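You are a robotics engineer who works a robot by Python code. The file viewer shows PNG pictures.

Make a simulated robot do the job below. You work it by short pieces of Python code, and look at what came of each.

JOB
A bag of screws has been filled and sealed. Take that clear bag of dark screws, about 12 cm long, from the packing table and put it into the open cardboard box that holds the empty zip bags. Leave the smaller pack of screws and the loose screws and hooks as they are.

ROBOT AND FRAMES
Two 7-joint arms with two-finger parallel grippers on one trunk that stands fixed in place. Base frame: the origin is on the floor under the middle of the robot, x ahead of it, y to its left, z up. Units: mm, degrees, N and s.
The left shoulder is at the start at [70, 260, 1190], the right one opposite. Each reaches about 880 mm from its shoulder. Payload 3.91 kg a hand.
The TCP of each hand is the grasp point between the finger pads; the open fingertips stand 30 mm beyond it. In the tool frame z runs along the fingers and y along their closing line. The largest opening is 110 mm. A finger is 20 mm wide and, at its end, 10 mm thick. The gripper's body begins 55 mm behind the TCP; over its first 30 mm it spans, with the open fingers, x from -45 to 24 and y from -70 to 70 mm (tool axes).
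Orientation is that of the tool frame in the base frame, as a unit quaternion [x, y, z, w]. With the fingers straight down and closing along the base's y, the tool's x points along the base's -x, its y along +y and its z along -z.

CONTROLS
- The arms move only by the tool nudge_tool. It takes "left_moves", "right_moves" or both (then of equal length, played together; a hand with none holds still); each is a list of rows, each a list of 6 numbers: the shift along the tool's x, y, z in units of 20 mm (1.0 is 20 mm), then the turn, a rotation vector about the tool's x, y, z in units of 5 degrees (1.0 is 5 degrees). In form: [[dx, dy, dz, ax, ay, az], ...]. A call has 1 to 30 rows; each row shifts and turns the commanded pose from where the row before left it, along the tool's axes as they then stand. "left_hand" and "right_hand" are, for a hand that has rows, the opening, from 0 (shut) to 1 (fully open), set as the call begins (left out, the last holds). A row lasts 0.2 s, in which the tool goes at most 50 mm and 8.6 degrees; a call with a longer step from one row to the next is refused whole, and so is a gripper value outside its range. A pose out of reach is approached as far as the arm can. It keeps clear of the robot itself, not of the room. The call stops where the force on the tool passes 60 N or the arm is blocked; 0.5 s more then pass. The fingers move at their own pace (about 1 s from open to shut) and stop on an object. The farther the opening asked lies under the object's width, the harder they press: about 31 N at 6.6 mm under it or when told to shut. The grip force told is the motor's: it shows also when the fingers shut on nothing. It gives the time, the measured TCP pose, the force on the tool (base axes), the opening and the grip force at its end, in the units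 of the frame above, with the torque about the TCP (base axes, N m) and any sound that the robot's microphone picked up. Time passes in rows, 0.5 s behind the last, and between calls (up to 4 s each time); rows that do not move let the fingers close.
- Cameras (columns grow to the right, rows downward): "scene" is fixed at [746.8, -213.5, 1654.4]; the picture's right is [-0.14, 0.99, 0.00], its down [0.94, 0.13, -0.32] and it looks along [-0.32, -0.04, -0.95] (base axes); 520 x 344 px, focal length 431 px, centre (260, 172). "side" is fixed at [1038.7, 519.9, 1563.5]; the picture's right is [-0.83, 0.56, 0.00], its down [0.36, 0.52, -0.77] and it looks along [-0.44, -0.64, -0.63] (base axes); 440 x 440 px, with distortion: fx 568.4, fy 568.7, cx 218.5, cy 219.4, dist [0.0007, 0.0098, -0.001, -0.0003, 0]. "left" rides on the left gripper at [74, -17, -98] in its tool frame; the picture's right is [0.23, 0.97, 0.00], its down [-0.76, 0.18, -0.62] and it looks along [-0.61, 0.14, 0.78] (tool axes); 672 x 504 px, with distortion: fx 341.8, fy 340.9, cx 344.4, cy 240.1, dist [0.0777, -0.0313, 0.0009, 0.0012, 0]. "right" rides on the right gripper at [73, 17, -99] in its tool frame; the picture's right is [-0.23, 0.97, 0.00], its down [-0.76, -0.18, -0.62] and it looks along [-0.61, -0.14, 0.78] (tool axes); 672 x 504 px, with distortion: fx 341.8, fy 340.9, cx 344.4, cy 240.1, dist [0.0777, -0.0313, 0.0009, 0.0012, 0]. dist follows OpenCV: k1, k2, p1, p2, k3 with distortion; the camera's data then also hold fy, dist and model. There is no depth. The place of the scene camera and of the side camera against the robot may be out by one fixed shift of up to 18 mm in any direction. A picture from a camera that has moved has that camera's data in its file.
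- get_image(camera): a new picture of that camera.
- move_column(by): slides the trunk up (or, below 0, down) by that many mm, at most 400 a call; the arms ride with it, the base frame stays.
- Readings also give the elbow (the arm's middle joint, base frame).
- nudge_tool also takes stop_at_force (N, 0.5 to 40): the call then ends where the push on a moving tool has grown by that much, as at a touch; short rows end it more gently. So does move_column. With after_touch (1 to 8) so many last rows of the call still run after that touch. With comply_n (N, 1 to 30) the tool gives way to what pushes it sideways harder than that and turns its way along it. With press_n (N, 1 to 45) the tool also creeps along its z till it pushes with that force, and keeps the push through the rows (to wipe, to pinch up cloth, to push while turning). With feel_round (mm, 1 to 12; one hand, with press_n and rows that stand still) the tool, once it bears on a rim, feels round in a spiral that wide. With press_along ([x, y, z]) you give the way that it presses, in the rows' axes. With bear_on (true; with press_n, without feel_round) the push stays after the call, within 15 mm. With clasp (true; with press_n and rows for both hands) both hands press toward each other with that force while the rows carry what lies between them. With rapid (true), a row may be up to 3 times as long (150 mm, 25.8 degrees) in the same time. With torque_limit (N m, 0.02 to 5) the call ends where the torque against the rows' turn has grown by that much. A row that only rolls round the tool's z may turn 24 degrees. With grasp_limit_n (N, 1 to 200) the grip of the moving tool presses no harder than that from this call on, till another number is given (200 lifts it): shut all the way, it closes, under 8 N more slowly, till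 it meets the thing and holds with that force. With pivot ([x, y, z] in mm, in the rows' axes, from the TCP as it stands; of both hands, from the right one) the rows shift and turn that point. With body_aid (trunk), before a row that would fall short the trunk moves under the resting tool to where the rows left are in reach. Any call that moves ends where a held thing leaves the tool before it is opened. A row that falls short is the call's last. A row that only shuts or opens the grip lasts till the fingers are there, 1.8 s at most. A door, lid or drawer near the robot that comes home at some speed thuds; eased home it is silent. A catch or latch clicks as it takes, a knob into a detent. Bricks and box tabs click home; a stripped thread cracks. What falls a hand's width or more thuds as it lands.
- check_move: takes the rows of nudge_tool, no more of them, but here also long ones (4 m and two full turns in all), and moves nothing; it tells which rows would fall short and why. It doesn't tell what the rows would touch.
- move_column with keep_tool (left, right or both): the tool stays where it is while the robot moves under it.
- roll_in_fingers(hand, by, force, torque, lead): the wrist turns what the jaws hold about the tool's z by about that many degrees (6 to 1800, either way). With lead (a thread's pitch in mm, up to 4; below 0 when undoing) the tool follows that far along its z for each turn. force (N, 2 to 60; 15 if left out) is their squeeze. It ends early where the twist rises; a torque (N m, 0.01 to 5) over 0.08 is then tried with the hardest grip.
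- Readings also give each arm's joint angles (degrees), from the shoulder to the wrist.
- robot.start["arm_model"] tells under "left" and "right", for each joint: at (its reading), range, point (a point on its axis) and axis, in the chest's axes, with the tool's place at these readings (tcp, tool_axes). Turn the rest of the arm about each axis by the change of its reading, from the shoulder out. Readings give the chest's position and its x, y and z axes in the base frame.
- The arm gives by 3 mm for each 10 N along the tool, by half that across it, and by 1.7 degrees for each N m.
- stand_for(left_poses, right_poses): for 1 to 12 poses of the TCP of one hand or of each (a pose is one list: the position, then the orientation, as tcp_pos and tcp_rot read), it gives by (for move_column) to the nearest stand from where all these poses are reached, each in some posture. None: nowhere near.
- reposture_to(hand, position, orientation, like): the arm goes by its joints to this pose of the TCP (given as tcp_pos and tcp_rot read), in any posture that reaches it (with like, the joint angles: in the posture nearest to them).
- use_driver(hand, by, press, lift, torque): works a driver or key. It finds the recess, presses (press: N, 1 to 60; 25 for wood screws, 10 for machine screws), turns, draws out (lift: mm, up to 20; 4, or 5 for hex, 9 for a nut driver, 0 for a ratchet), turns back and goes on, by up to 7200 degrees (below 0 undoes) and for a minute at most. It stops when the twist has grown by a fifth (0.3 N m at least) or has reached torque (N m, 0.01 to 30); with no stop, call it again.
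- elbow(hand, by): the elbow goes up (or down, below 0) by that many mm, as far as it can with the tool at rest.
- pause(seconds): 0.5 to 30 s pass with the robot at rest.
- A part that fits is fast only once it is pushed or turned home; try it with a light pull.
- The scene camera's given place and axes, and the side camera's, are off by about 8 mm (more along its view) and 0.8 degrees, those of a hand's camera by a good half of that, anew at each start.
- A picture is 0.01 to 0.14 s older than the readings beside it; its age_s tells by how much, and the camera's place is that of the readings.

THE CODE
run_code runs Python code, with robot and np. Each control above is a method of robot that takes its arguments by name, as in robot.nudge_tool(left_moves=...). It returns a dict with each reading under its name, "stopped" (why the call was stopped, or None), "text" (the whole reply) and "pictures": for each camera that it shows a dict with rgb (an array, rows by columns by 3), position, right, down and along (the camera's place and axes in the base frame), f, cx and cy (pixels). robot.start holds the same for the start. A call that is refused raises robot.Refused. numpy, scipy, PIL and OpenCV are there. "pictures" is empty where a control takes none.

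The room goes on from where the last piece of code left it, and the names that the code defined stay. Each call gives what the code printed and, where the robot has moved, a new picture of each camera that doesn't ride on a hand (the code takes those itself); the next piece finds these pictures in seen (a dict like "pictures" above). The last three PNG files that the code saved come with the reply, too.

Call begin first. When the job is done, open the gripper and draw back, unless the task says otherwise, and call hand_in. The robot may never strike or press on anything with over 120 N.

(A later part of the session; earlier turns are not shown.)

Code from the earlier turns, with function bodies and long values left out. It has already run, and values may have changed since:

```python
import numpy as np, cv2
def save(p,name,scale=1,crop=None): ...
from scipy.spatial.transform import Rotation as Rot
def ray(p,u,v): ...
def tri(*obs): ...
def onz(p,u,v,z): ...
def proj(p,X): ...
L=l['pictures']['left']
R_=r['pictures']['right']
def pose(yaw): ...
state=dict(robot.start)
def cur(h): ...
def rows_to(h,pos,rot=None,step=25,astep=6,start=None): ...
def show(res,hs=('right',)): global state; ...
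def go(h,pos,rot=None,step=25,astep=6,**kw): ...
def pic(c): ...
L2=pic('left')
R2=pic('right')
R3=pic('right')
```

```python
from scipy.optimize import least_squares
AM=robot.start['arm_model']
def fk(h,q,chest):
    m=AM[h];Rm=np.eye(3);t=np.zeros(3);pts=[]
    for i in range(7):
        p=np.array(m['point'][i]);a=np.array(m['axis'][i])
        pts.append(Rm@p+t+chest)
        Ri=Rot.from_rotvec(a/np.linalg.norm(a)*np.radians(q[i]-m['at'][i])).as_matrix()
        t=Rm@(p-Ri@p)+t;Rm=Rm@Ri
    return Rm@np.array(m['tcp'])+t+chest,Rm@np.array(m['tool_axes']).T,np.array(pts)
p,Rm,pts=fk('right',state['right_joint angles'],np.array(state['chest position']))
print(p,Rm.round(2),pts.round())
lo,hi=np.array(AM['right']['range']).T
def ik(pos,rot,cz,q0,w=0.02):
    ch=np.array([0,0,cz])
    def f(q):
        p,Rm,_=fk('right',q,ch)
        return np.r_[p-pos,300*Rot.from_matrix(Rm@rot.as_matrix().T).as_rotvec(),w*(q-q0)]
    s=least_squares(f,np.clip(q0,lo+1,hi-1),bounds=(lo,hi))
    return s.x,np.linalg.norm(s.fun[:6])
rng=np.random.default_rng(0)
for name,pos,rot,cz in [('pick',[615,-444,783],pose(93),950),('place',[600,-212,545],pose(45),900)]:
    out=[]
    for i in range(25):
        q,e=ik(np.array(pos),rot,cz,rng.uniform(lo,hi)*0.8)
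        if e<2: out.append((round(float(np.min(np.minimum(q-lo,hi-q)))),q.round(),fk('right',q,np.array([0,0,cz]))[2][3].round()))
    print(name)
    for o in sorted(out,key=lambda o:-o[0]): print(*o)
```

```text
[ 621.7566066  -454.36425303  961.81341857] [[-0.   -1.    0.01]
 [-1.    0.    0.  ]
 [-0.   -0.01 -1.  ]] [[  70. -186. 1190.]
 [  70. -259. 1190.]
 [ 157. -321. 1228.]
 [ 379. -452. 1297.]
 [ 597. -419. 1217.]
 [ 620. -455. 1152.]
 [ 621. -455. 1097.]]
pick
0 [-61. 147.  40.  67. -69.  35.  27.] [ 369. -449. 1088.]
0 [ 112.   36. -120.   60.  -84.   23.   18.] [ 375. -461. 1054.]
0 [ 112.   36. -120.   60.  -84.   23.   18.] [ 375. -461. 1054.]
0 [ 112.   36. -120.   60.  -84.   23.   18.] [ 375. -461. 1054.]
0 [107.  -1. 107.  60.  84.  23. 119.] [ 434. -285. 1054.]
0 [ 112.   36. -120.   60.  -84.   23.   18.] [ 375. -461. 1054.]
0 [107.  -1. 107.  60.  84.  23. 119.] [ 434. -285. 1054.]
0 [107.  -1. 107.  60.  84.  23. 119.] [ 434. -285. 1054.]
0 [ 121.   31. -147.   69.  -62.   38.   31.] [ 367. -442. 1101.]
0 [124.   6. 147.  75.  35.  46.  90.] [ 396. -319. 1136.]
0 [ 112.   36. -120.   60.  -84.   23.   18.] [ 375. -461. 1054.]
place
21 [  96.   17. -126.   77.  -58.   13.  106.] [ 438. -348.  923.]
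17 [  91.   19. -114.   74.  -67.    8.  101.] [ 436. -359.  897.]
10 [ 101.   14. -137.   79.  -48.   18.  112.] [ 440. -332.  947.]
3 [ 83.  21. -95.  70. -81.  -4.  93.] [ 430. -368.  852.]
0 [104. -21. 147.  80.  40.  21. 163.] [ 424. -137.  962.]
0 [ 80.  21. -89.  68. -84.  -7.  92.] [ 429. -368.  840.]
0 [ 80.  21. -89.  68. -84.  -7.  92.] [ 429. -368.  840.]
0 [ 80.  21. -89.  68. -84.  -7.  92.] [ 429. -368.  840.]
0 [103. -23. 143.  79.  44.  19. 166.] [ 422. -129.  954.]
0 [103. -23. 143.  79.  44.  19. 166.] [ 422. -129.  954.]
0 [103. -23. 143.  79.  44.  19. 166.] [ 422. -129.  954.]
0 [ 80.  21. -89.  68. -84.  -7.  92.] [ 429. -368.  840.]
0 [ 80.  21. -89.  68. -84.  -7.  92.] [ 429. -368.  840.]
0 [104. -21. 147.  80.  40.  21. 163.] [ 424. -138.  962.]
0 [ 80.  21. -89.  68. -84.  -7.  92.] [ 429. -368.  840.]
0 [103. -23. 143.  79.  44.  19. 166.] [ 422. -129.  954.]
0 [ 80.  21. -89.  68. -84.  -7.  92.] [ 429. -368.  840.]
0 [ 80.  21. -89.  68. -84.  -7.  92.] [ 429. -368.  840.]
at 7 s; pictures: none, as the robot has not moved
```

```python
def ikm(pos,rot,cz,q0):
    ch=np.array([0,0,cz]);mid=(lo+hi)/2
    def f(q):
        p,Rm,_=fk('right',q,ch)
        m=np.minimum(q-lo,hi-q)
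        return np.r_[p-pos,300*Rot.from_matrix(Rm@rot.as_matrix().T).as_rotvec(),1.0*np.exp(-m/12)]
    s=least_squares(f,np.clip(q0,lo+1,hi-1),bounds=(lo,hi))
    q=s.x
    return q.round(),round(np.linalg.norm(s.fun[:6]),1),round(float(np.min(np.minimum(q-lo,hi-q)))),fk('right',q,ch)[2][3].round()
q0=np.array([110,30,-130,70,-65,35,30.])
for dz in (-250,-150,-50,50,100,150,200,300,350,400):
    print('chest above tcp',dz)
    print('  pick',*ikm(np.array([615,-444,783]),pose(93),783+dz,q0))
    print('  pick old',*ikm(np.array([615,-444,783]),pose(93),783+dz,np.array([-60,140,37,66,-60,33,33.])))
    print('  place',*ikm(np.array([600,-212,545]),pose(45),545+dz,q0))
```

```text
chest above tcp -250
  pick [ 151.   22. -147.   55.  -84.   52.   14.] 139.5 0 [ 264. -383.  835.]
  pick old [-25. 147.  40.  65. -84.  45.  17.] 162.3 0 [ 231. -449.  820.]
  place [ 152.    1. -147.   54.  -84.   72.   77.] 99.4 0 [ 271. -249.  617.]
chest above tcp -150
  pick [ 145.   23. -147.   57.  -84.   51.   14.] 87.0 0 [ 295. -394.  908.]
  pick old [-32. 147.  40.  66. -84.  44.  17.] 107.9 0 [ 264. -449.  899.]
  place [ 145.    1. -147.   56.  -84.   70.   77.] 44.5 0 [ 309. -248.  690.]
chest above tcp -50
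  pick [ 137.   24. -147.   56.  -84.   50.   12.] 38.7 0 [ 331. -399.  971.]
  pick old [-41. 147.  42.  66. -84.  41.  17.] 59.9 0 [ 303. -448.  966.]
  place [ 138.    2. -146.   60.  -77.   66.   85.] 0.1 1 [ 342. -256.  759.]
chest above tcp 50
  pick [ 127.   25. -146.   53.  -82.   49.   11.] 0.0 1 [ 367. -402. 1022.]
  pick old [-52. 147.  46.  62. -84.  36.  17.] 21.0 0 [ 344. -447. 1017.]
  place [ 131.   12. -133.   76.  -69.   46.  102.] 0.0 14 [ 367. -318.  824.]
chest above tcp 100
  pick [ 124.   30. -140.   60.  -78.   40.   19.] 0.0 6 [ 365. -430. 1050.]
  pick old [-59. 147.  50.  60. -84.  33.  17.] 5.9 0 [ 363. -446. 1037.]
  place [ 126.   15. -130.   80.  -67.   39.  106.] 0.0 17 [ 382. -335.  847.]
chest above tcp 150
  pick [ 119.   33. -136.   64.  -74.   34.   23.] 0.0 10 [ 368. -448. 1073.]
  pick old [-61. 147.  43.  64. -74.  34.  23.] 0.0 0 [ 368. -448. 1073.]
  place [ 121.   17. -128.   83.  -65.   32.  108.] 0.0 19 [ 398. -345.  866.]
chest above tcp 200
  pick [ 113.   35. -133.   66.  -71.   29.   25.] 0.0 13 [ 374. -459. 1092.]
  pick old [-63. 147.  37.  69. -62.  34.  31.] 0.0 0 [ 373. -451. 1110.]
  place [ 115.   18. -127.   83.  -64.   27.  109.] 0.0 20 [ 412. -352.  882.]
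chest above tcp 300
  pick [ 101.   37. -127.   64.  -66.   21.   26.] 0.0 18 [ 386. -466. 1123.]
  pick old [-66. 147.  23.  78. -38.  28.  44.] 21.5 0 [ 377. -455. 1189.]
  place [ 102.   18. -124.   80.  -62.   16.  107.] 0.0 22 [ 432. -355.  906.]
chest above tcp 350
  pick [  94.   36. -124.   60.  -63.   18.   24.] 0.0 21 [ 391. -461. 1136.]
  pick old [-66. 147.  17.  83. -28.  23.  49.] 49.0 0 [ 376. -458. 1237.]
  place [  96.   18. -123.   76.  -61.   12.  105.] 0.0 23 [ 437. -352.  915.]
chest above tcp 400
  pick [  86.   34. -121.   53.  -61.   17.   21.] 0.0 23 [ 396. -451. 1147.]
  pick old [-66. 147.  12.  88. -21.  19.  52.] 83.0 0 [ 375. -461. 1286.]
  place [  89.   17. -121.   71.  -60.    9.  101.] 0.0 24 [ 439. -346.  922.]
at 7 s; pictures: none, as the robot has not moved
```

```python
qa=np.array(state['right_joint angles']);ch=np.array([0,0,1190.])
def path(qa,qb):
    for s in np.linspace(0,1,11):
        p,Rm,pts=fk('right',qa+(qb-qa)*s,ch);print(round(s,1),p.round(),Rm[:,2].round(2),pts[3].round())
qb=ikm(np.array([560,-450,1040]),pose(90),1190,q0);print(qb)
qa2=ik(np.array([560,-450,1040]),pose(90),1190,qa);print(qa2)
path(qa2[0],qb[0])
print(robot.check_move(right_moves=rows_to('right',[560,-450,1040],pose(90)))['text'])
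```

```text
(array([ 125.,   42., -135.,   83.,  -74.,   28.,   34.]), np.float64(0.0), 10, array([ 323., -498., 1342.]))
(array([-51.79606022, 139.78384036,  37.66450736,  84.20444384,
       -67.58025758,  30.5510013 ,  36.82478968]), np.float64(0.004421156899879082))
0.0 [ 560. -450. 1040.] [-0.  0. -1.] [ 322. -490. 1357.]
0.1 [ 500. -581. 1089.] [ 0.08 -0.04 -1.  ] [ 235. -543. 1382.]
0.2 [ 421. -664. 1084.] [ 0.13  0.01 -0.99] [ 154. -586. 1366.]
0.3 [ 360. -694. 1032.] [ 0.17  0.13 -0.98] [  97. -617. 1316.]
0.4 [ 339. -674.  959.] [ 0.19  0.29 -0.94] [  77. -635. 1250.]
0.5 [ 359. -618.  897.] [ 0.16  0.44 -0.88] [  97. -638. 1189.]
0.6 [ 402. -545.  865.] [ 0.09  0.54 -0.83] [ 147. -629. 1150.]
0.7 [ 450. -477.  866.] [-0.    0.56 -0.83] [ 214. -608. 1147.]
0.8 [ 494. -433.  896.] [-0.08  0.46 -0.88] [ 277. -578. 1183.]
0.9 [ 531. -422.  952.] [-0.09  0.27 -0.96] [ 318. -540. 1253.]
1.0 [ 558. -446. 1039.] [-0.01  0.   -1.  ] [ 325. -497. 1342.]
every row is in reach
at 7 s; pictures: scene, side
```

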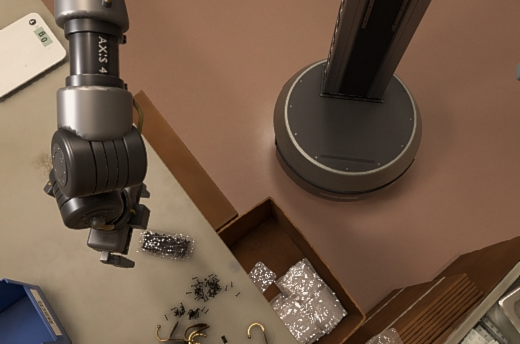

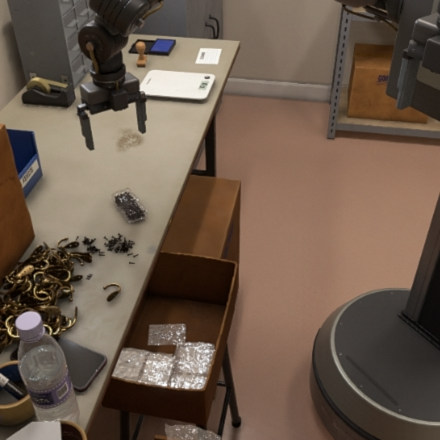

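```python
go('right',[520,-450,1060],pose(90))
qb=ikm(np.array([520,-450,1060]),pose(90),1190,q0);print(qb)
try:
    res=robot.reposture_to(hand='right',position=[520,-450,1060],orientation=[float(x) for x in pose(90).as_quat()],like=[float(x) for x in qb[0]])
    show(res)
except robot.Refused as e: print('refused',e)
```

```text
t 8.3 stopped: None
right {'tcp_pos': [519.5, -449.4, 1058.4], 'tcp_rot': [-0.707, 0.707, 0.0, -0.001], 'contact_force': [-0.2, -0.2, -0.1], 'moment': [-0.02, 0.0, -0.02], 'opening': 110.1, 'grasp_force': 0.0, 'joint angles': [-45.1, 135.1, 37.6, 94.6, -70.3, 28.5, 40.4], 'elbow': [288.2, -513.1, 1371.2]}
right joints allow a turn about the tool's z of [130.0, -220.0]
trunk travel left (down, up) [-700.0, 240.0]
chest position [0.4, 0.9, 1189.8]
(array([ 132.,   47., -137.,   93.,  -75.,   27.,   39.]), np.float64(0.0), 9, array([ 289., -520., 1359.]))
t 14.8 stopped: None
right {'tcp_pos': [520.3, -449.5, 1059.6], 'tcp_rot': [0.708, -0.706, 0.001, -0.001], 'contact_force': [0.3, 0.0, -1.1], 'moment': [-0.03, -0.02, -0.01], 'opening': 110.1, 'grasp_force': 0.0, 'joint angles': [131.8, 46.9, -135.6, 93.3, -75.9, 26.3, 38.3], 'elbow': [287.7, -521.4, 1356.3]}
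trunk travel left (down, up) [-700.0, 240.0]
chest position [0.3, 0.9, 1189.3]
at 15 s; pictures: scene, side
```

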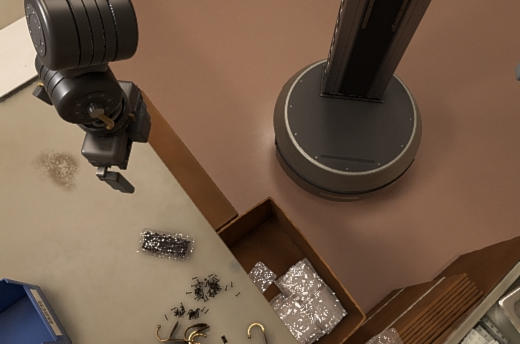

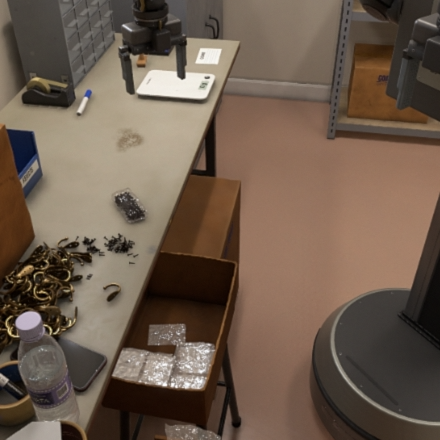

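```python
show(robot.move_column(by=-80))
print(robot.check_move(right_moves=rows_to('right',[520,-290,880],pose(45)))['text'])
go('right',[520,-290,880],pose(45))
R4=pic('right');save(R4,'R.png',2)
```

```text
t 16.4 stopped: None
right {'tcp_pos': [519.4, -449.8, 979.2], 'tcp_rot': [0.708, -0.706, 0.001, -0.001], 'contact_force': [-0.3, -0.1, 0.2], 'moment': [0.01, -0.01, 0.0], 'opening': 110.1, 'grasp_force': 0.0, 'joint angles': [131.6, 47.0, -135.7, 93.5, -75.5, 26.1, 38.4], 'elbow': [287.3, -521.6, 1278.6]}
trunk travel left (down, up) [-620.0, 320.0]
chest position [-0.2, -0.3, 1113.3]
every row is in reach
t 18.5 stopped: None
right {'tcp_pos': [520.0, -289.8, 880.4], 'tcp_rot': [-0.38, 0.925, 0.002, -0.002], 'contact_force': [0.1, 0.2, 0.1], 'moment': [0.0, -0.03, 0.01], 'opening': 110.1, 'grasp_force': 0.0, 'joint angles': [113.5, 35.7, -121.9, 104.9, -68.2, 14.1, 111.9], 'elbow': [374.1, -459.1, 1221.7]}
right joints allow a turn about the tool's z of [60.0, -290.0]
trunk travel left (down, up) [-620.0, 320.0]
chest position [-0.7, 0.6, 1110.9]
at 19 s; pictures: scene, side, R.png
```

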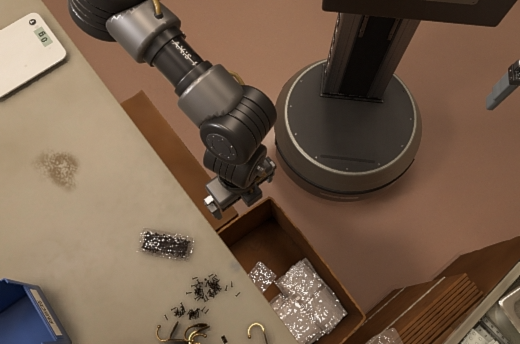

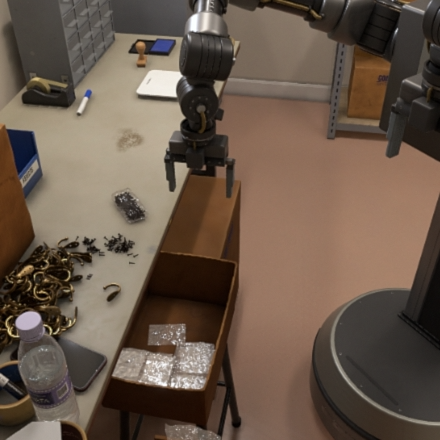

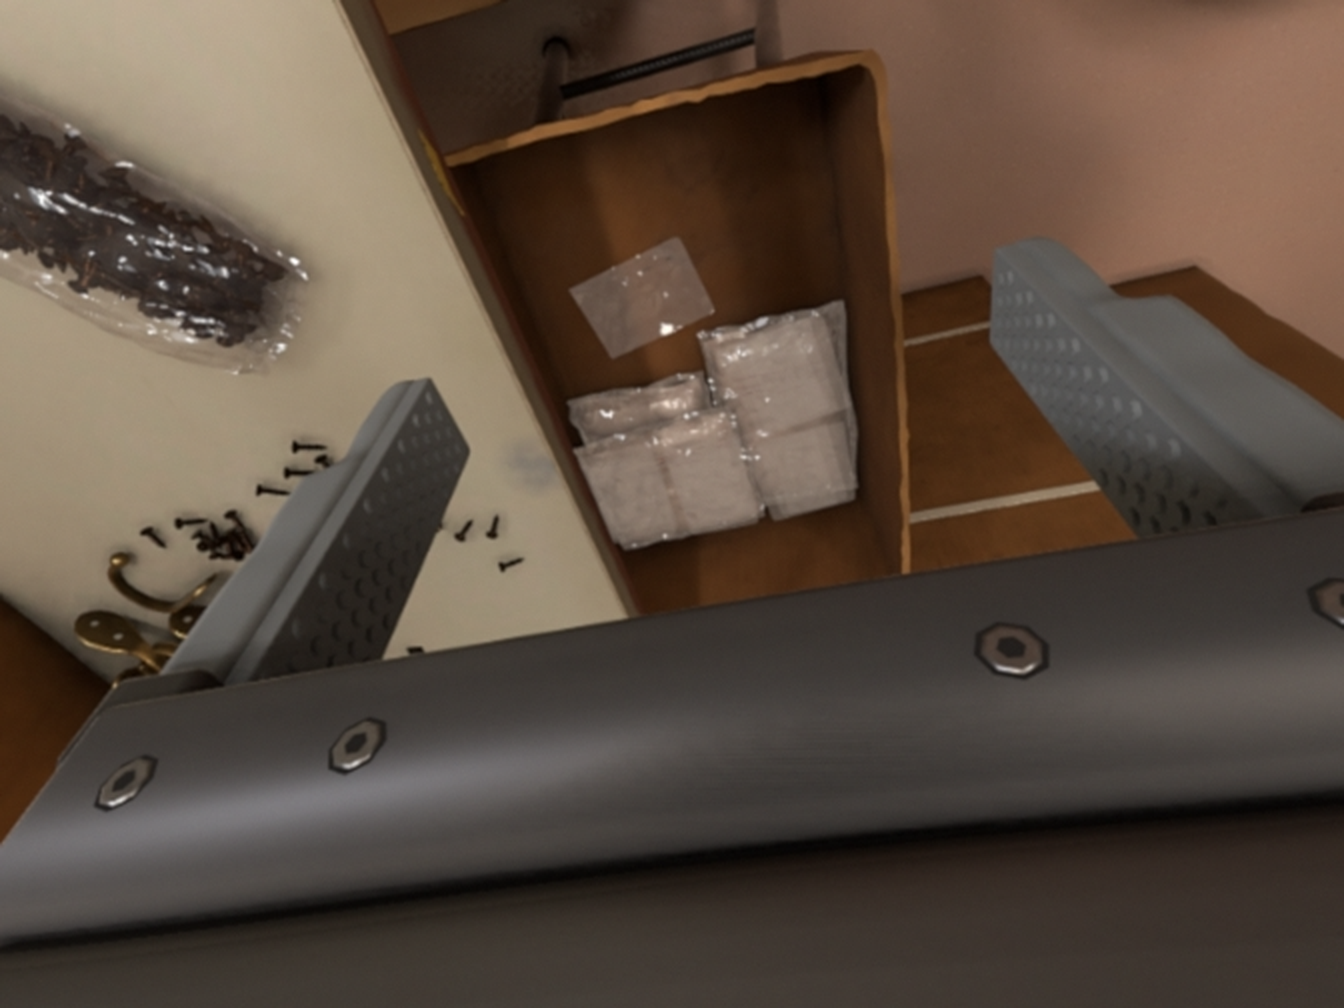

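```python
def sw(X): X=np.array(X);return np.array([(X[0]+X[1])/2**.5,(X[0]-X[1])/2**.5,X[2]]).round()
def xyz(s,w,z): return np.array([(s+w)/2**.5,(s-w)/2**.5,z])
def T(name,*obs):
    X,e=tri(*[(p,u/2,v/2) for p,u,v in obs]);print(name,X,sw(X),e)
T('c1',(R4,877,57),(R2,992,362),(R_,1122,172))
T('c1',(R4,877,57),(R3,1003,380))
T('screw',(R4,511,565),(R2,639,478),(R3,637,496),(R_,1084,536))
T('zipA',(R4,679,236),(L,455,156),(L2,285,148))
T('zipB',(R4,716,311),(L,503,202),(L2,336,192))
T('zipC',(R4,613,359),(L,457,256),(L2,300,244))
T('zipD',(R4,570,290),(L,407,214),(L2,247,203))
T('stack1',(R4,697,333),(L,497,222),(L2,333,207))
T('stack2',(R4,843,300),(R3,822,435),(R_,1166,238))
T('stack3',(R4,856,499),(R3,718,552),(R_,1279,343))
print('end rim',[sw(onz(R4,u/2,v/2,652)) for u,v in [(447,160),(650,107),(865,60)]])
print('near rim',[sw(onz(R4,u/2,v/2,652)) for u,v in [(880,90),(893,260),(906,560)]])
print('floor',[sw(onz(R4,u/2,v/2,513)) for u,v in [(825,80),(470,170),(835,280)]])
print('table top edge',[sw(onz(R4,u/2,v/2,752)) for u,v in [(340,0),(420,170),(545,440),(628,615)]])
print('bag',[onz(R4,u/2,v/2,757) for u,v in [(312,270),(258,378),(120,160),(20,290)]])
```

```text
c1 [ 454.1 -239.8  649.2] [152. 491. 649.] [1.0, 6.7, 7.4]
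c1 [ 453.  -239.   642.3] [151. 489. 642.] [0.4, 0.4]
screw [ 697.8 -276.3  749.8] [298. 689. 750.] [3.0, 2.7, 3.2, 6.5]
zipA [ 599.3 -250.5  516.9] [247. 601. 517.] [3.9, 2.4, 1.6]
zipB [ 629.3 -201.9  522.8] [302. 588. 523.] [4.3, 2.5, 1.9]
zipC [ 699.6 -246.7  520.1] [320. 669. 520.] [1.2, 0.8, 0.7]
zipD [ 668.4 -297.   517.3] [263. 683. 517.] [0.9, 1.0, 0.4]
stack1 [ 648.  -205.7  525.9] [313. 604. 526.] [2.9, 3.9, 1.1]
stack2 [ 571.4 -129.7  525.2] [312. 496. 525.] [1.6, 4.5, 6.1]
stack3 [697.7 -14.9 540.4] [483. 504. 540.] [1.1, 2.8, 3.5]
end rim [array([145., 678., 652.]), array([145., 585., 652.]), array([150., 496., 652.])]
near rim [array([162., 491., 652.]), array([236., 488., 652.]), array([445., 491., 652.])]
floor [array([178., 494., 513.]), array([175., 717., 513.]), array([301., 499., 513.])]
table top edge [array([ 86., 651., 752.]), array([130., 650., 752.]), array([234., 650., 752.]), array([345., 648., 752.])]
bag [array([ 598.4, -387.5,  757. ]), array([ 650.4, -394.4,  757. ]), array([ 593.7, -442. ,  757. ]), array([ 655.7, -465.6,  757. ])]
at 19 s; pictures: none, as the robot has not moved
```

```python
def lean(yaw,a=10): return pose(yaw)*Rot.from_euler('y',a,degrees=True)
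print(lean(87).as_matrix().round(2))
print(ikm(np.array([618,-445,783]),lean(87),1110,q0))
for cz in (850,900,950): print(ikm(xyz(245,568,547),lean(45),cz,q0))
print(robot.check_move(right_moves=rows_to('right',[618,-450,860],lean(87)))['text'])
go('right',[618,-450,860],lean(87),right_hand=0.85)
R5=pic('right');save(R5,'R.png',2)
save(pic('side'),'side.png',4,(60,60,260,260))
```

```text
[[-0.05 -1.   -0.01]
 [-0.98  0.05 -0.17]
 [ 0.17  0.   -0.98]]
(array([  97.,   32., -128.,   62.,  -68.,   13.,   35.]), np.float64(0.0), 16, array([ 403., -440., 1134.]))
(array([ 103.,   14., -129.,   79.,  -67.,   22.,  107.]), np.float64(0.0), 17, array([ 437., -330.,  917.]))
(array([  97.,   14., -128.,   75.,  -66.,   18.,  106.]), np.float64(0.0), 18, array([ 443., -327.,  925.]))
(array([  90.,   13., -127.,   69.,  -65.,   15.,  103.]), np.float64(0.0), 19, array([ 444., -320.,  932.]))
every row is in reach
t 20.7 stopped: None
right {'tcp_pos': [617.7, -451.6, 862.9], 'tcp_rot': [-0.687, 0.721, -0.059, -0.065], 'contact_force': [-0.8, -0.6, 0.2], 'moment': [-0.03, 0.01, 0.0], 'opening': 94.3, 'grasp_force': 0.0, 'joint angles': [109.6, 31.1, -137.7, 67.3, -67.7, 21.4, 36.6], 'elbow': [392.9, -438.4, 1202.1]}
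right joints allow a turn about the tool's z of [140.0, -210.0]
trunk travel left (down, up) [-620.0, 320.0]
chest position [0.4, -0.5, 1109.1]
at 21 s; pictures: scene, side, R.png, side.png
```

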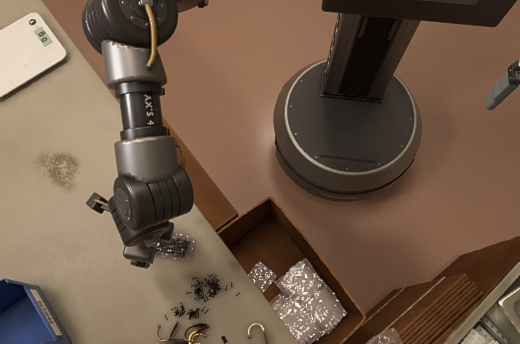

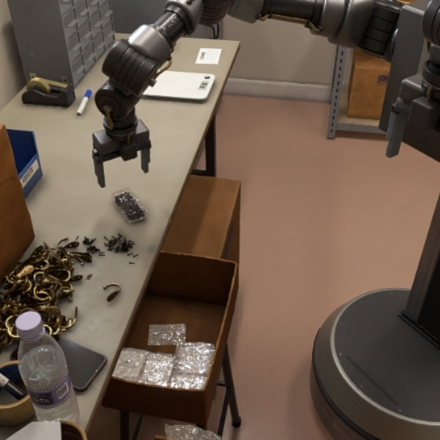

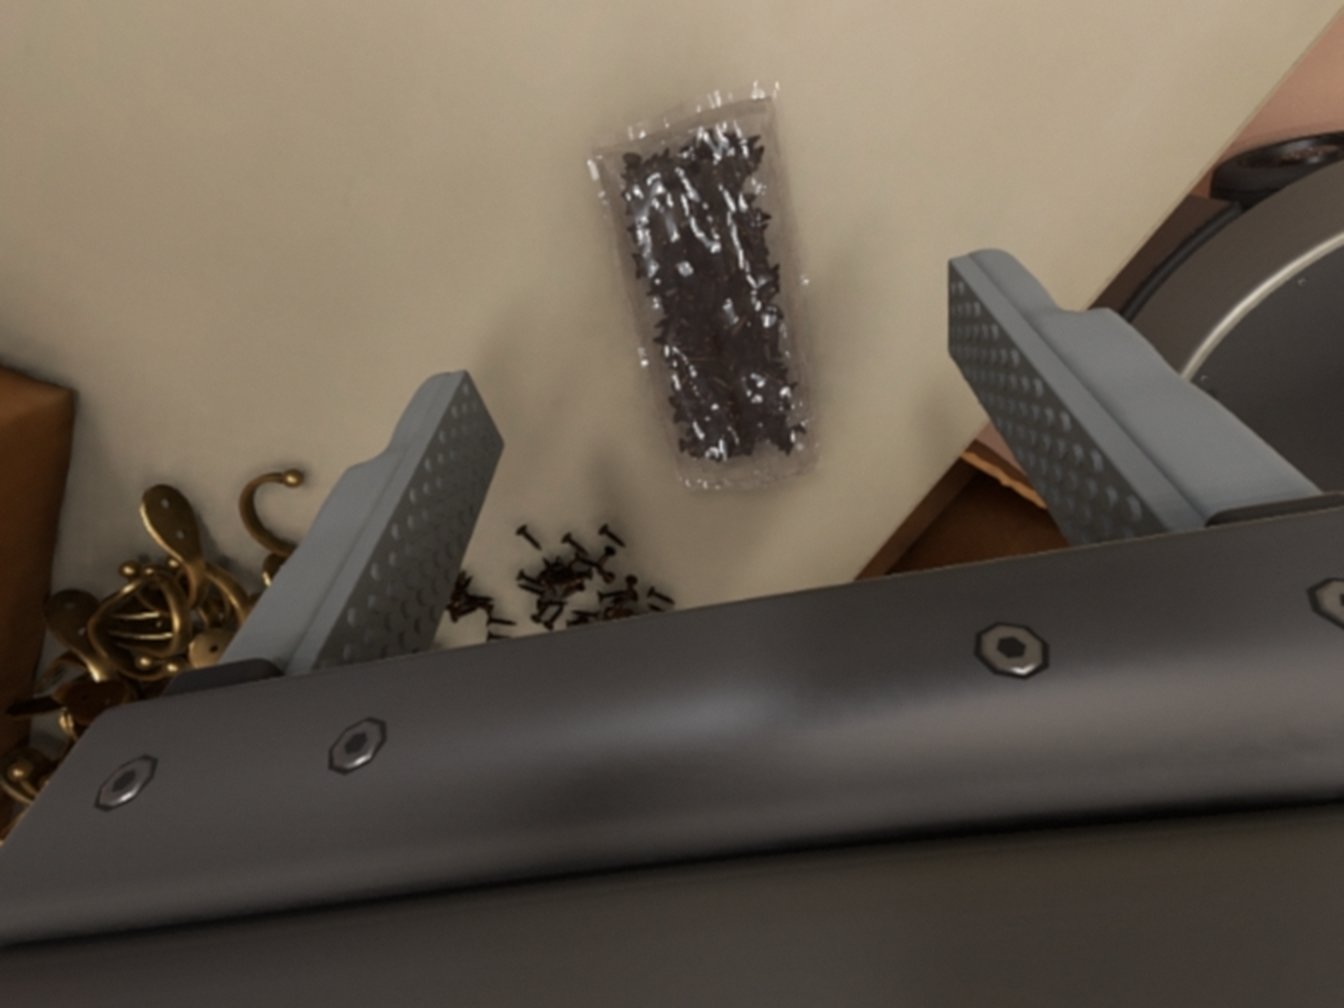

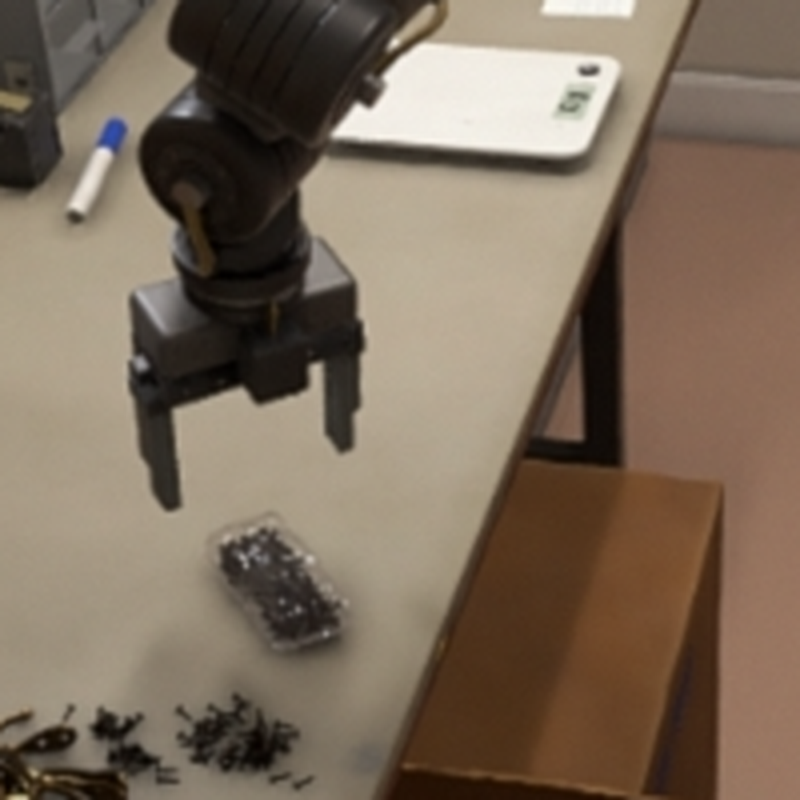

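```python
p,r=cur('right')
for t in [(10,-47.15,30),(-10,-47.15,30),(10,47.15,30),(-10,47.15,30)]:
    print(t,proj(R5,p+r.apply(t))*2)
print('seen',(465,371),(504,442),(949,260),(949,350))
T('cornerA',(R5,590,158),(R2,627,28))
T('cornerC',(R5,686,487),(R4,243,372),(R2,690,295))
T('cornerD',(R5,818,470),(R4,310,275),(R2,778,278))
for z in (755,762):
    c=np.array([onz(R5,u/2,v/2,z) for u,v in [(585,150),(778,82),(820,472),(682,492)]]);print(c,c.mean(0))
    c=np.array([onz(R5,u/2,v/2,z) for u,v in [(622,158),(762,130),(802,445),(682,460)]]);print(c,c.mean(0))
```

```text
(10, -47.15, 30) [[465.4 372.4]]
(-10, -47.15, 30) [[502.8 446.2]]
(10, 47.15, 30) [[918.  274.6]]
(-10, 47.15, 30) [[919.6 364.4]]
seen (465, 371) (504, 442) (949, 260) (949, 350)
cornerA [ 640.4 -499.7  741.4] [ 99. 806. 741.] [1.1, 1.1]
cornerC [ 638.3 -395.7  770.2] [172. 731. 770.] [0.3, 1.0, 1.3]
cornerD [ 595.5 -388.   761.8] [147. 695. 762.] [2.1, 2.5, 3.4]
[[ 639.3 -501.4  755. ]
 [ 583.1 -502.5  755. ]
 [ 593.4 -381.5  755. ]
 [ 643.6 -385.8  755. ]] [ 614.85 -442.8   755.  ]
[[ 629.7 -496.7  755. ]
 [ 589.7 -492.6  755. ]
 [ 597.5 -393.6  755. ]
 [ 639.9 -398.6  755. ]] [ 614.2   -445.375  755.   ]
[[ 638.  -501.4  762. ]
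 [ 583.6 -502.5  762. ]
 [ 593.6 -385.4  762. ]
 [ 642.2 -389.6  762. ]] [ 614.35  -444.725  762.   ]
[[ 628.7 -496.9  762. ]
 [ 590.  -493.   762. ]
 [ 597.5 -397.2  762. ]
 [ 638.6 -402.   762. ]] [ 613.7   -447.275  762.   ]
at 21 s; pictures: none, as the robot has not moved
```

```python
go('right',[617,-440,810],lean(86.5),step=12,right_hand=0.8)
R6=pic('right');save(R6,'R.png',2)
save(pic('side'),'side.png',5,(70,120,200,260))
```

```text
t 22.0 stopped: None
right {'tcp_pos': [618.9, -438.5, 807.7], 'tcp_rot': [-0.68, 0.728, -0.062, -0.059], 'contact_force': [-0.3, 0.0, 0.4], 'moment': [0.05, -0.01, 0.0], 'opening': 88.1, 'grasp_force': 0.1, 'joint angles': [101.2, 31.9, -130.3, 65.7, -67.8, 14.3, 38.0], 'elbow': [400.3, -440.5, 1156.1]}
right joints allow a turn about the tool's z of [140.0, -210.0]
trunk travel left (down, up) [-620.0, 320.0]
chest position [1.1, 0.2, 1109.7]
at 22 s; pictures: scene, side, R.png, side.png
```

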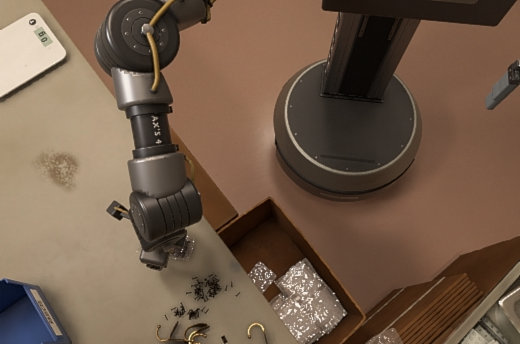

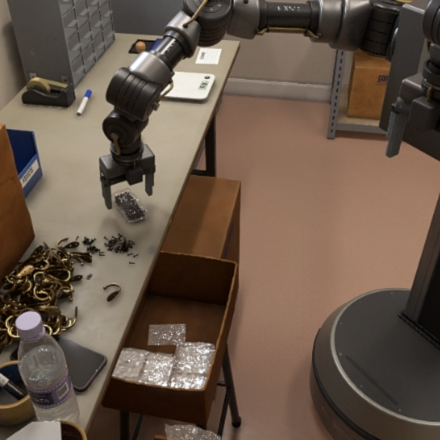

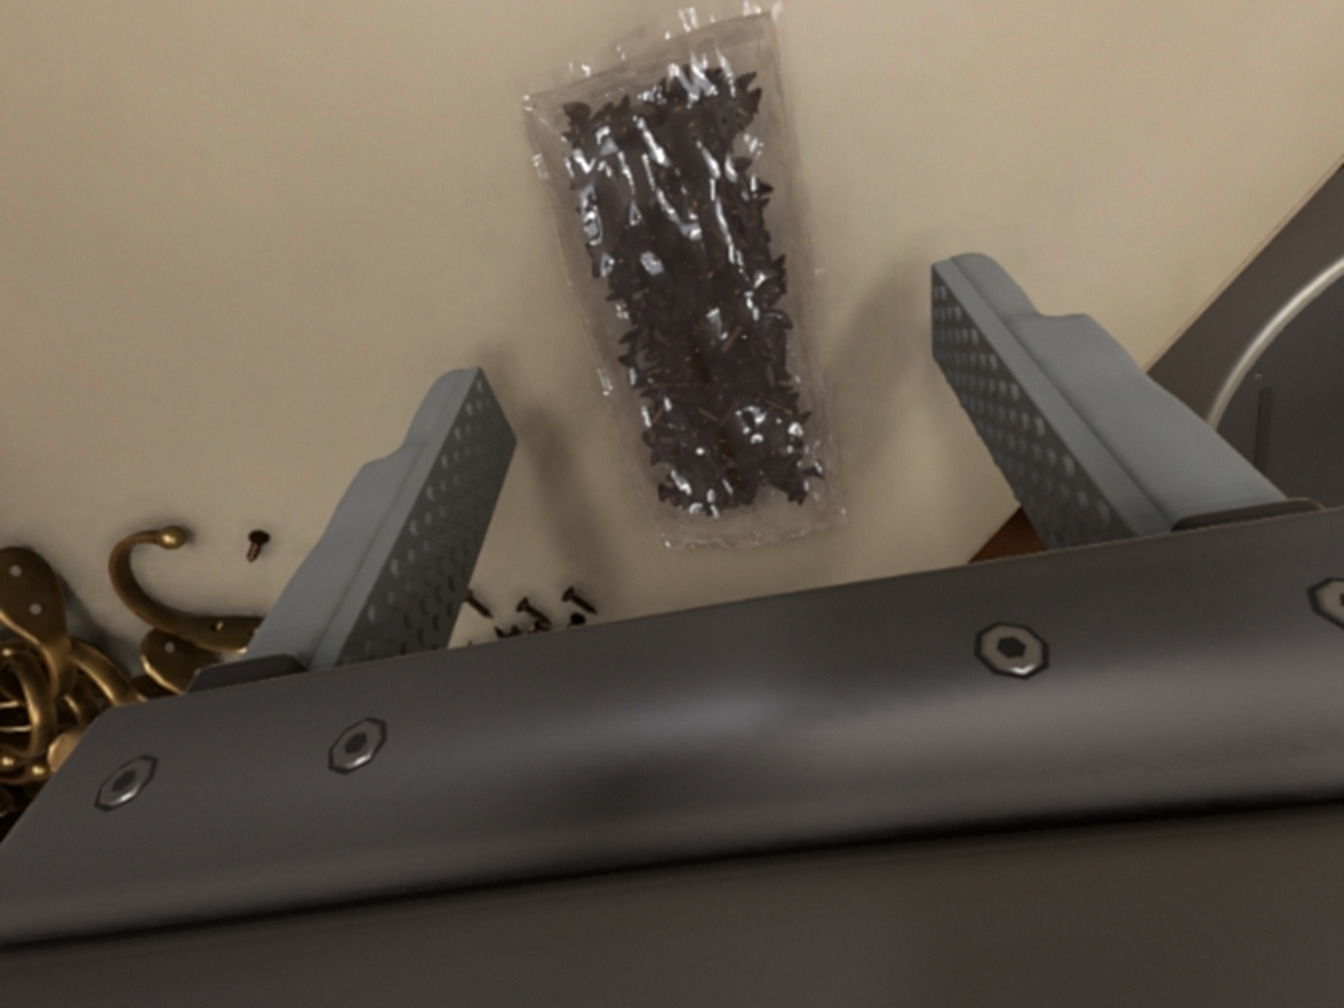

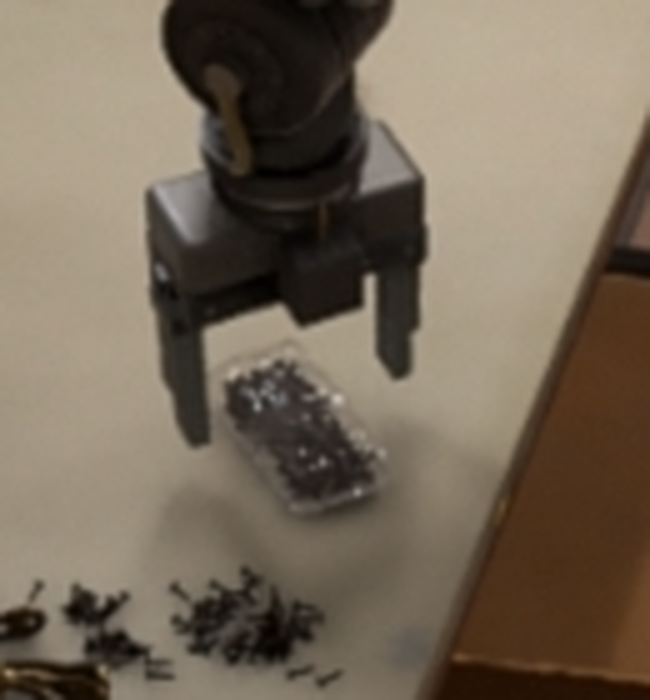

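```python
p,r=cur('right')
go('right',[p[0]-1,p[1]-1,774],None,step=2,stop_at_force=3)
R7=pic('right');save(R7,'R.png',2)
```

```text
t 25.5 stopped: stopped in row 15 (right hand): the force on the tool changed by as much as was asked; the commanded pose now lies on the row's line, as far along as the tool got
right {'tcp_pos': [617.2, -439.7, 781.0], 'tcp_rot': [-0.68, 0.728, -0.061, -0.059], 'contact_force': [-1.1, -0.6, 0.2], 'moment': [0.02, 0.01, -0.02], 'opening': 88.1, 'grasp_force': 0.1, 'joint angles': [96.4, 32.2, -126.4, 62.9, -68.0, 11.2, 36.0], 'elbow': [403.5, -444.4, 1133.3]}
right joints allow a turn about the tool's z of [140.0, -210.0]
trunk travel left (down, up) [-625.0, 315.0]
chest position [1.0, -0.5, 1114.7]
stopped in row 15 (right hand) the force on the tool changed by as much as was asked; the commanded pose now lies on the row's line, as far along as the tool got
at 25 s; pictures: scene, side, R.png
```

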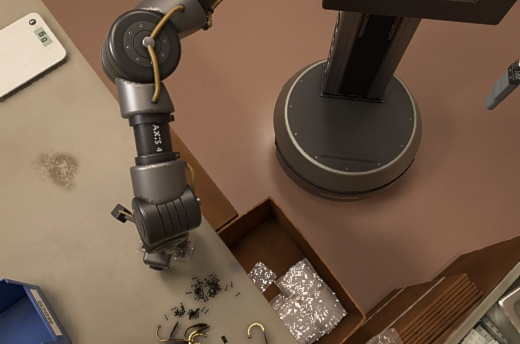

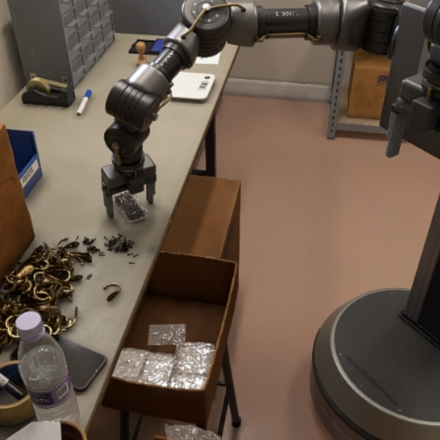

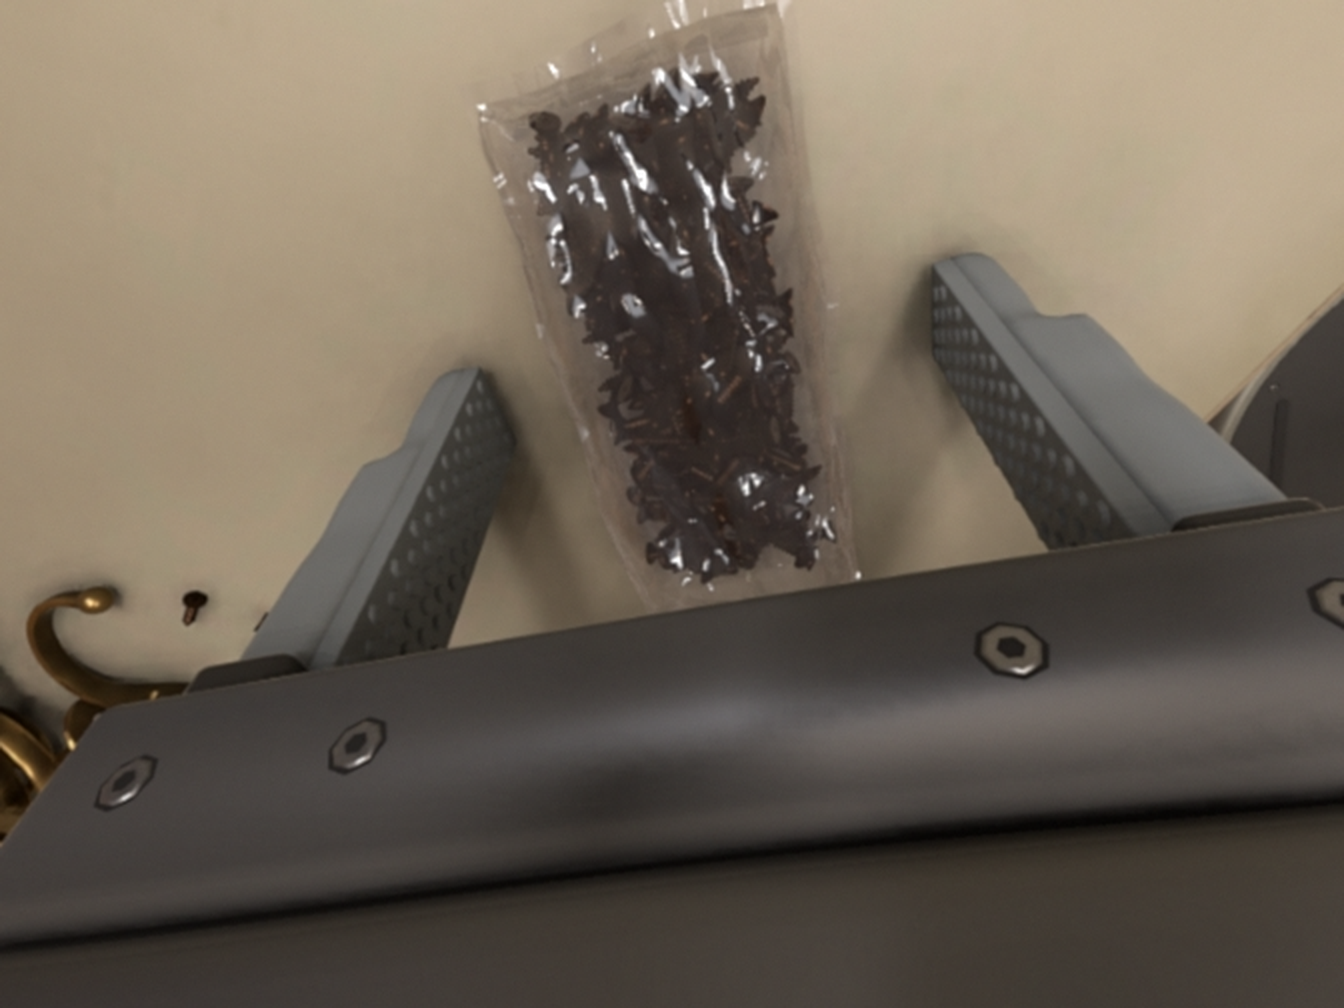

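```python
p,r=cur('right')
go('right',p+[3,0,1.5],None,step=2)
Z=[0.]*6
show(robot.nudge_tool(right_moves=[Z]*8,right_hand=0.0,grasp_limit_n=20))
R8=pic('right');save(R8,'R.png',2)
```

```text
t 26.2 stopped: None
right {'tcp_pos': [621.1, -440.1, 784.5], 'tcp_rot': [-0.681, 0.727, -0.062, -0.06], 'contact_force': [-0.1, -0.4, -0.1], 'moment': [0.01, 0.01, -0.03], 'opening': 88.1, 'grasp_force': 0.1, 'joint angles': [96.5, 31.7, -126.6, 61.7, -68.2, 11.7, 35.4], 'elbow': [406.2, -439.2, 1133.0]}
right joints allow a turn about the tool's z of [140.0, -210.0]
trunk travel left (down, up) [-625.0, 315.0]
chest position [1.1, -0.5, 1114.7]
t 29.3 stopped: None
right {'tcp_pos': [620.8, -440.2, 784.5], 'tcp_rot': [-0.68, 0.728, -0.061, -0.06], 'contact_force': [0.9, -0.4, -0.4], 'mean force': [-0.17, 0.11, 0.41], 'moment': [0.01, 0.0, 0.02], 'opening': 48.4, 'grasp_force': 17.7, 'joint angles': [96.4, 31.8, -126.5, 61.7, -68.2, 11.7, 35.4], 'elbow': [406.2, -439.2, 1133.0]}
right joints allow a turn about the tool's z of [140.0, -210.0]
trunk travel left (down, up) [-625.0, 315.0]
chest position [1.0, -0.6, 1114.7]
at 29 s; pictures: scene, side, R.png
```

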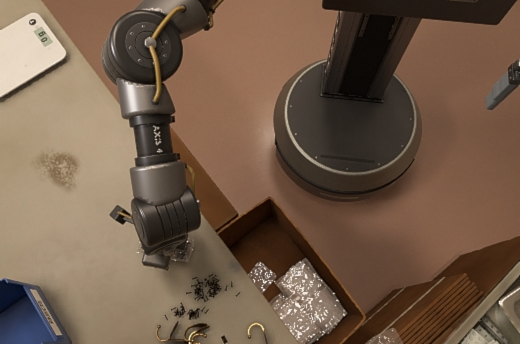

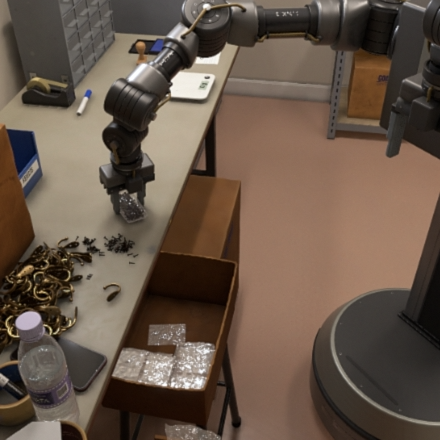

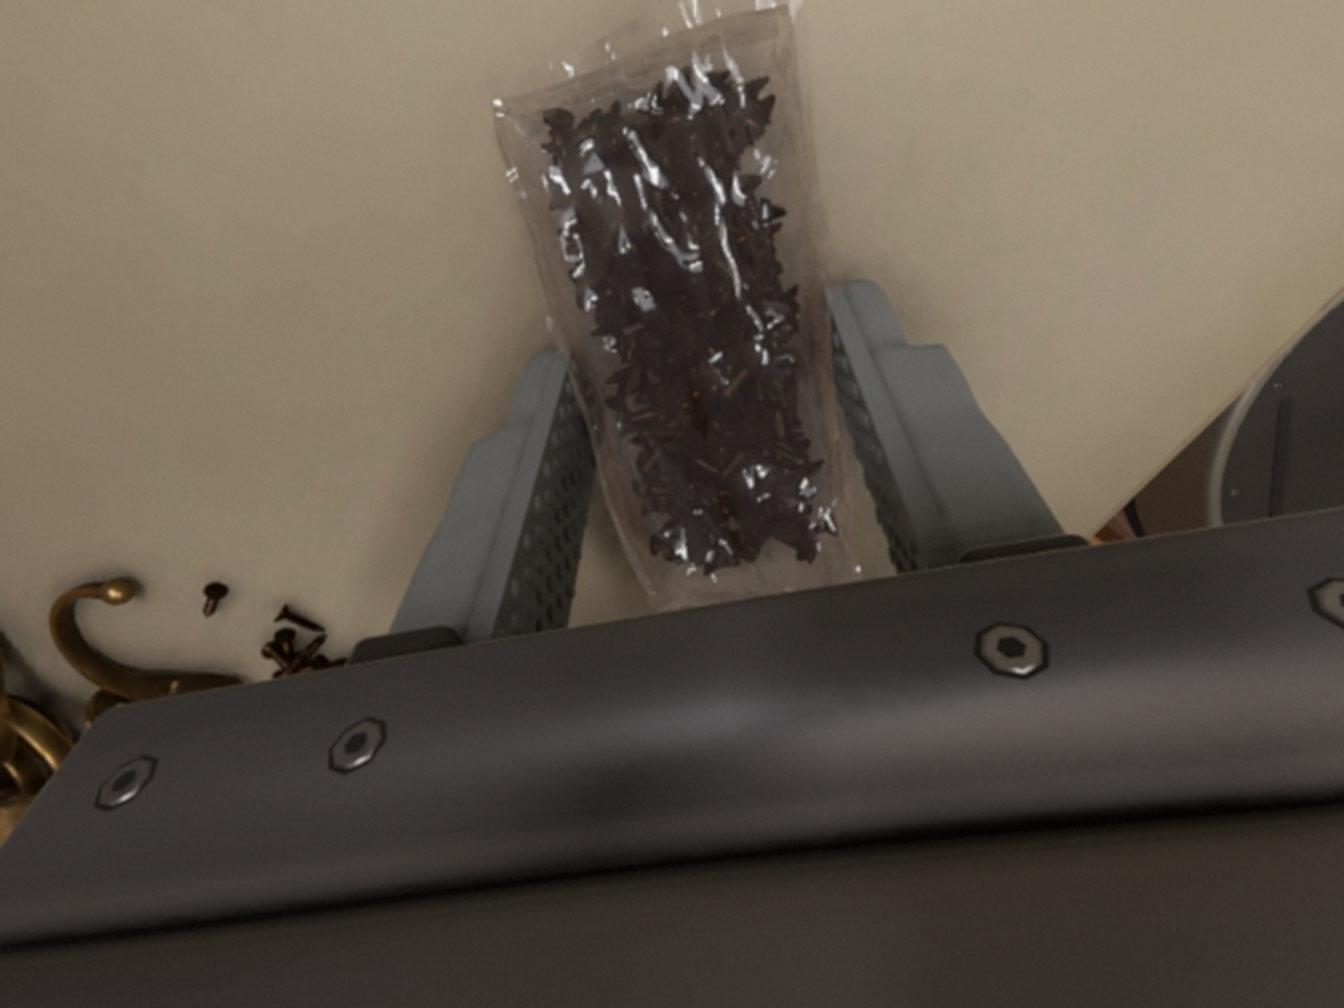

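```python
p,r=cur('right')
go('right',p+[0,0,25],None,step=5)
show(robot.pause(seconds=1.5))
R9=pic('right');save(R9,'R.png',2)
save(pic('side'),'side.png',5,(70,120,200,260))
```

```text
t 30.7 stopped: None
right {'tcp_pos': [622.0, -439.1, 808.6], 'tcp_rot': [-0.68, 0.728, -0.062, -0.06], 'contact_force': [-0.6, 0.3, -2.7], 'moment': [-0.01, -0.02, -0.03], 'opening': 48.4, 'grasp_force': 17.8, 'joint angles': [99.1, 32.2, -125.9, 63.0, -70.7, 12.3, 35.1], 'elbow': [401.7, -439.2, 1149.8]}
right joints allow a turn about the tool's z of [140.0, -210.0]
trunk travel left (down, up) [-625.0, 315.0]
chest position [1.2, -0.5, 1114.7]
t 32.2 stopped: None
right {'tcp_pos': [621.6, -438.8, 807.8], 'tcp_rot': [-0.68, 0.728, -0.061, -0.06], 'contact_force': [0.2, 0.7, -1.9], 'mean force': [-0.06, -0.05, -1.58], 'moment': [-0.01, -0.02, -0.04], 'opening': 48.4, 'grasp_force': 17.1, 'joint angles': [99.0, 32.2, -125.9, 62.9, -70.7, 12.3, 35.1], 'elbow': [400.2, -439.1, 1149.5]}
trunk travel left (down, up) [-625.0, 315.0]
chest position [1.3, -0.7, 1114.7]
at 32 s; pictures: scene, side, R.png, side.png
```

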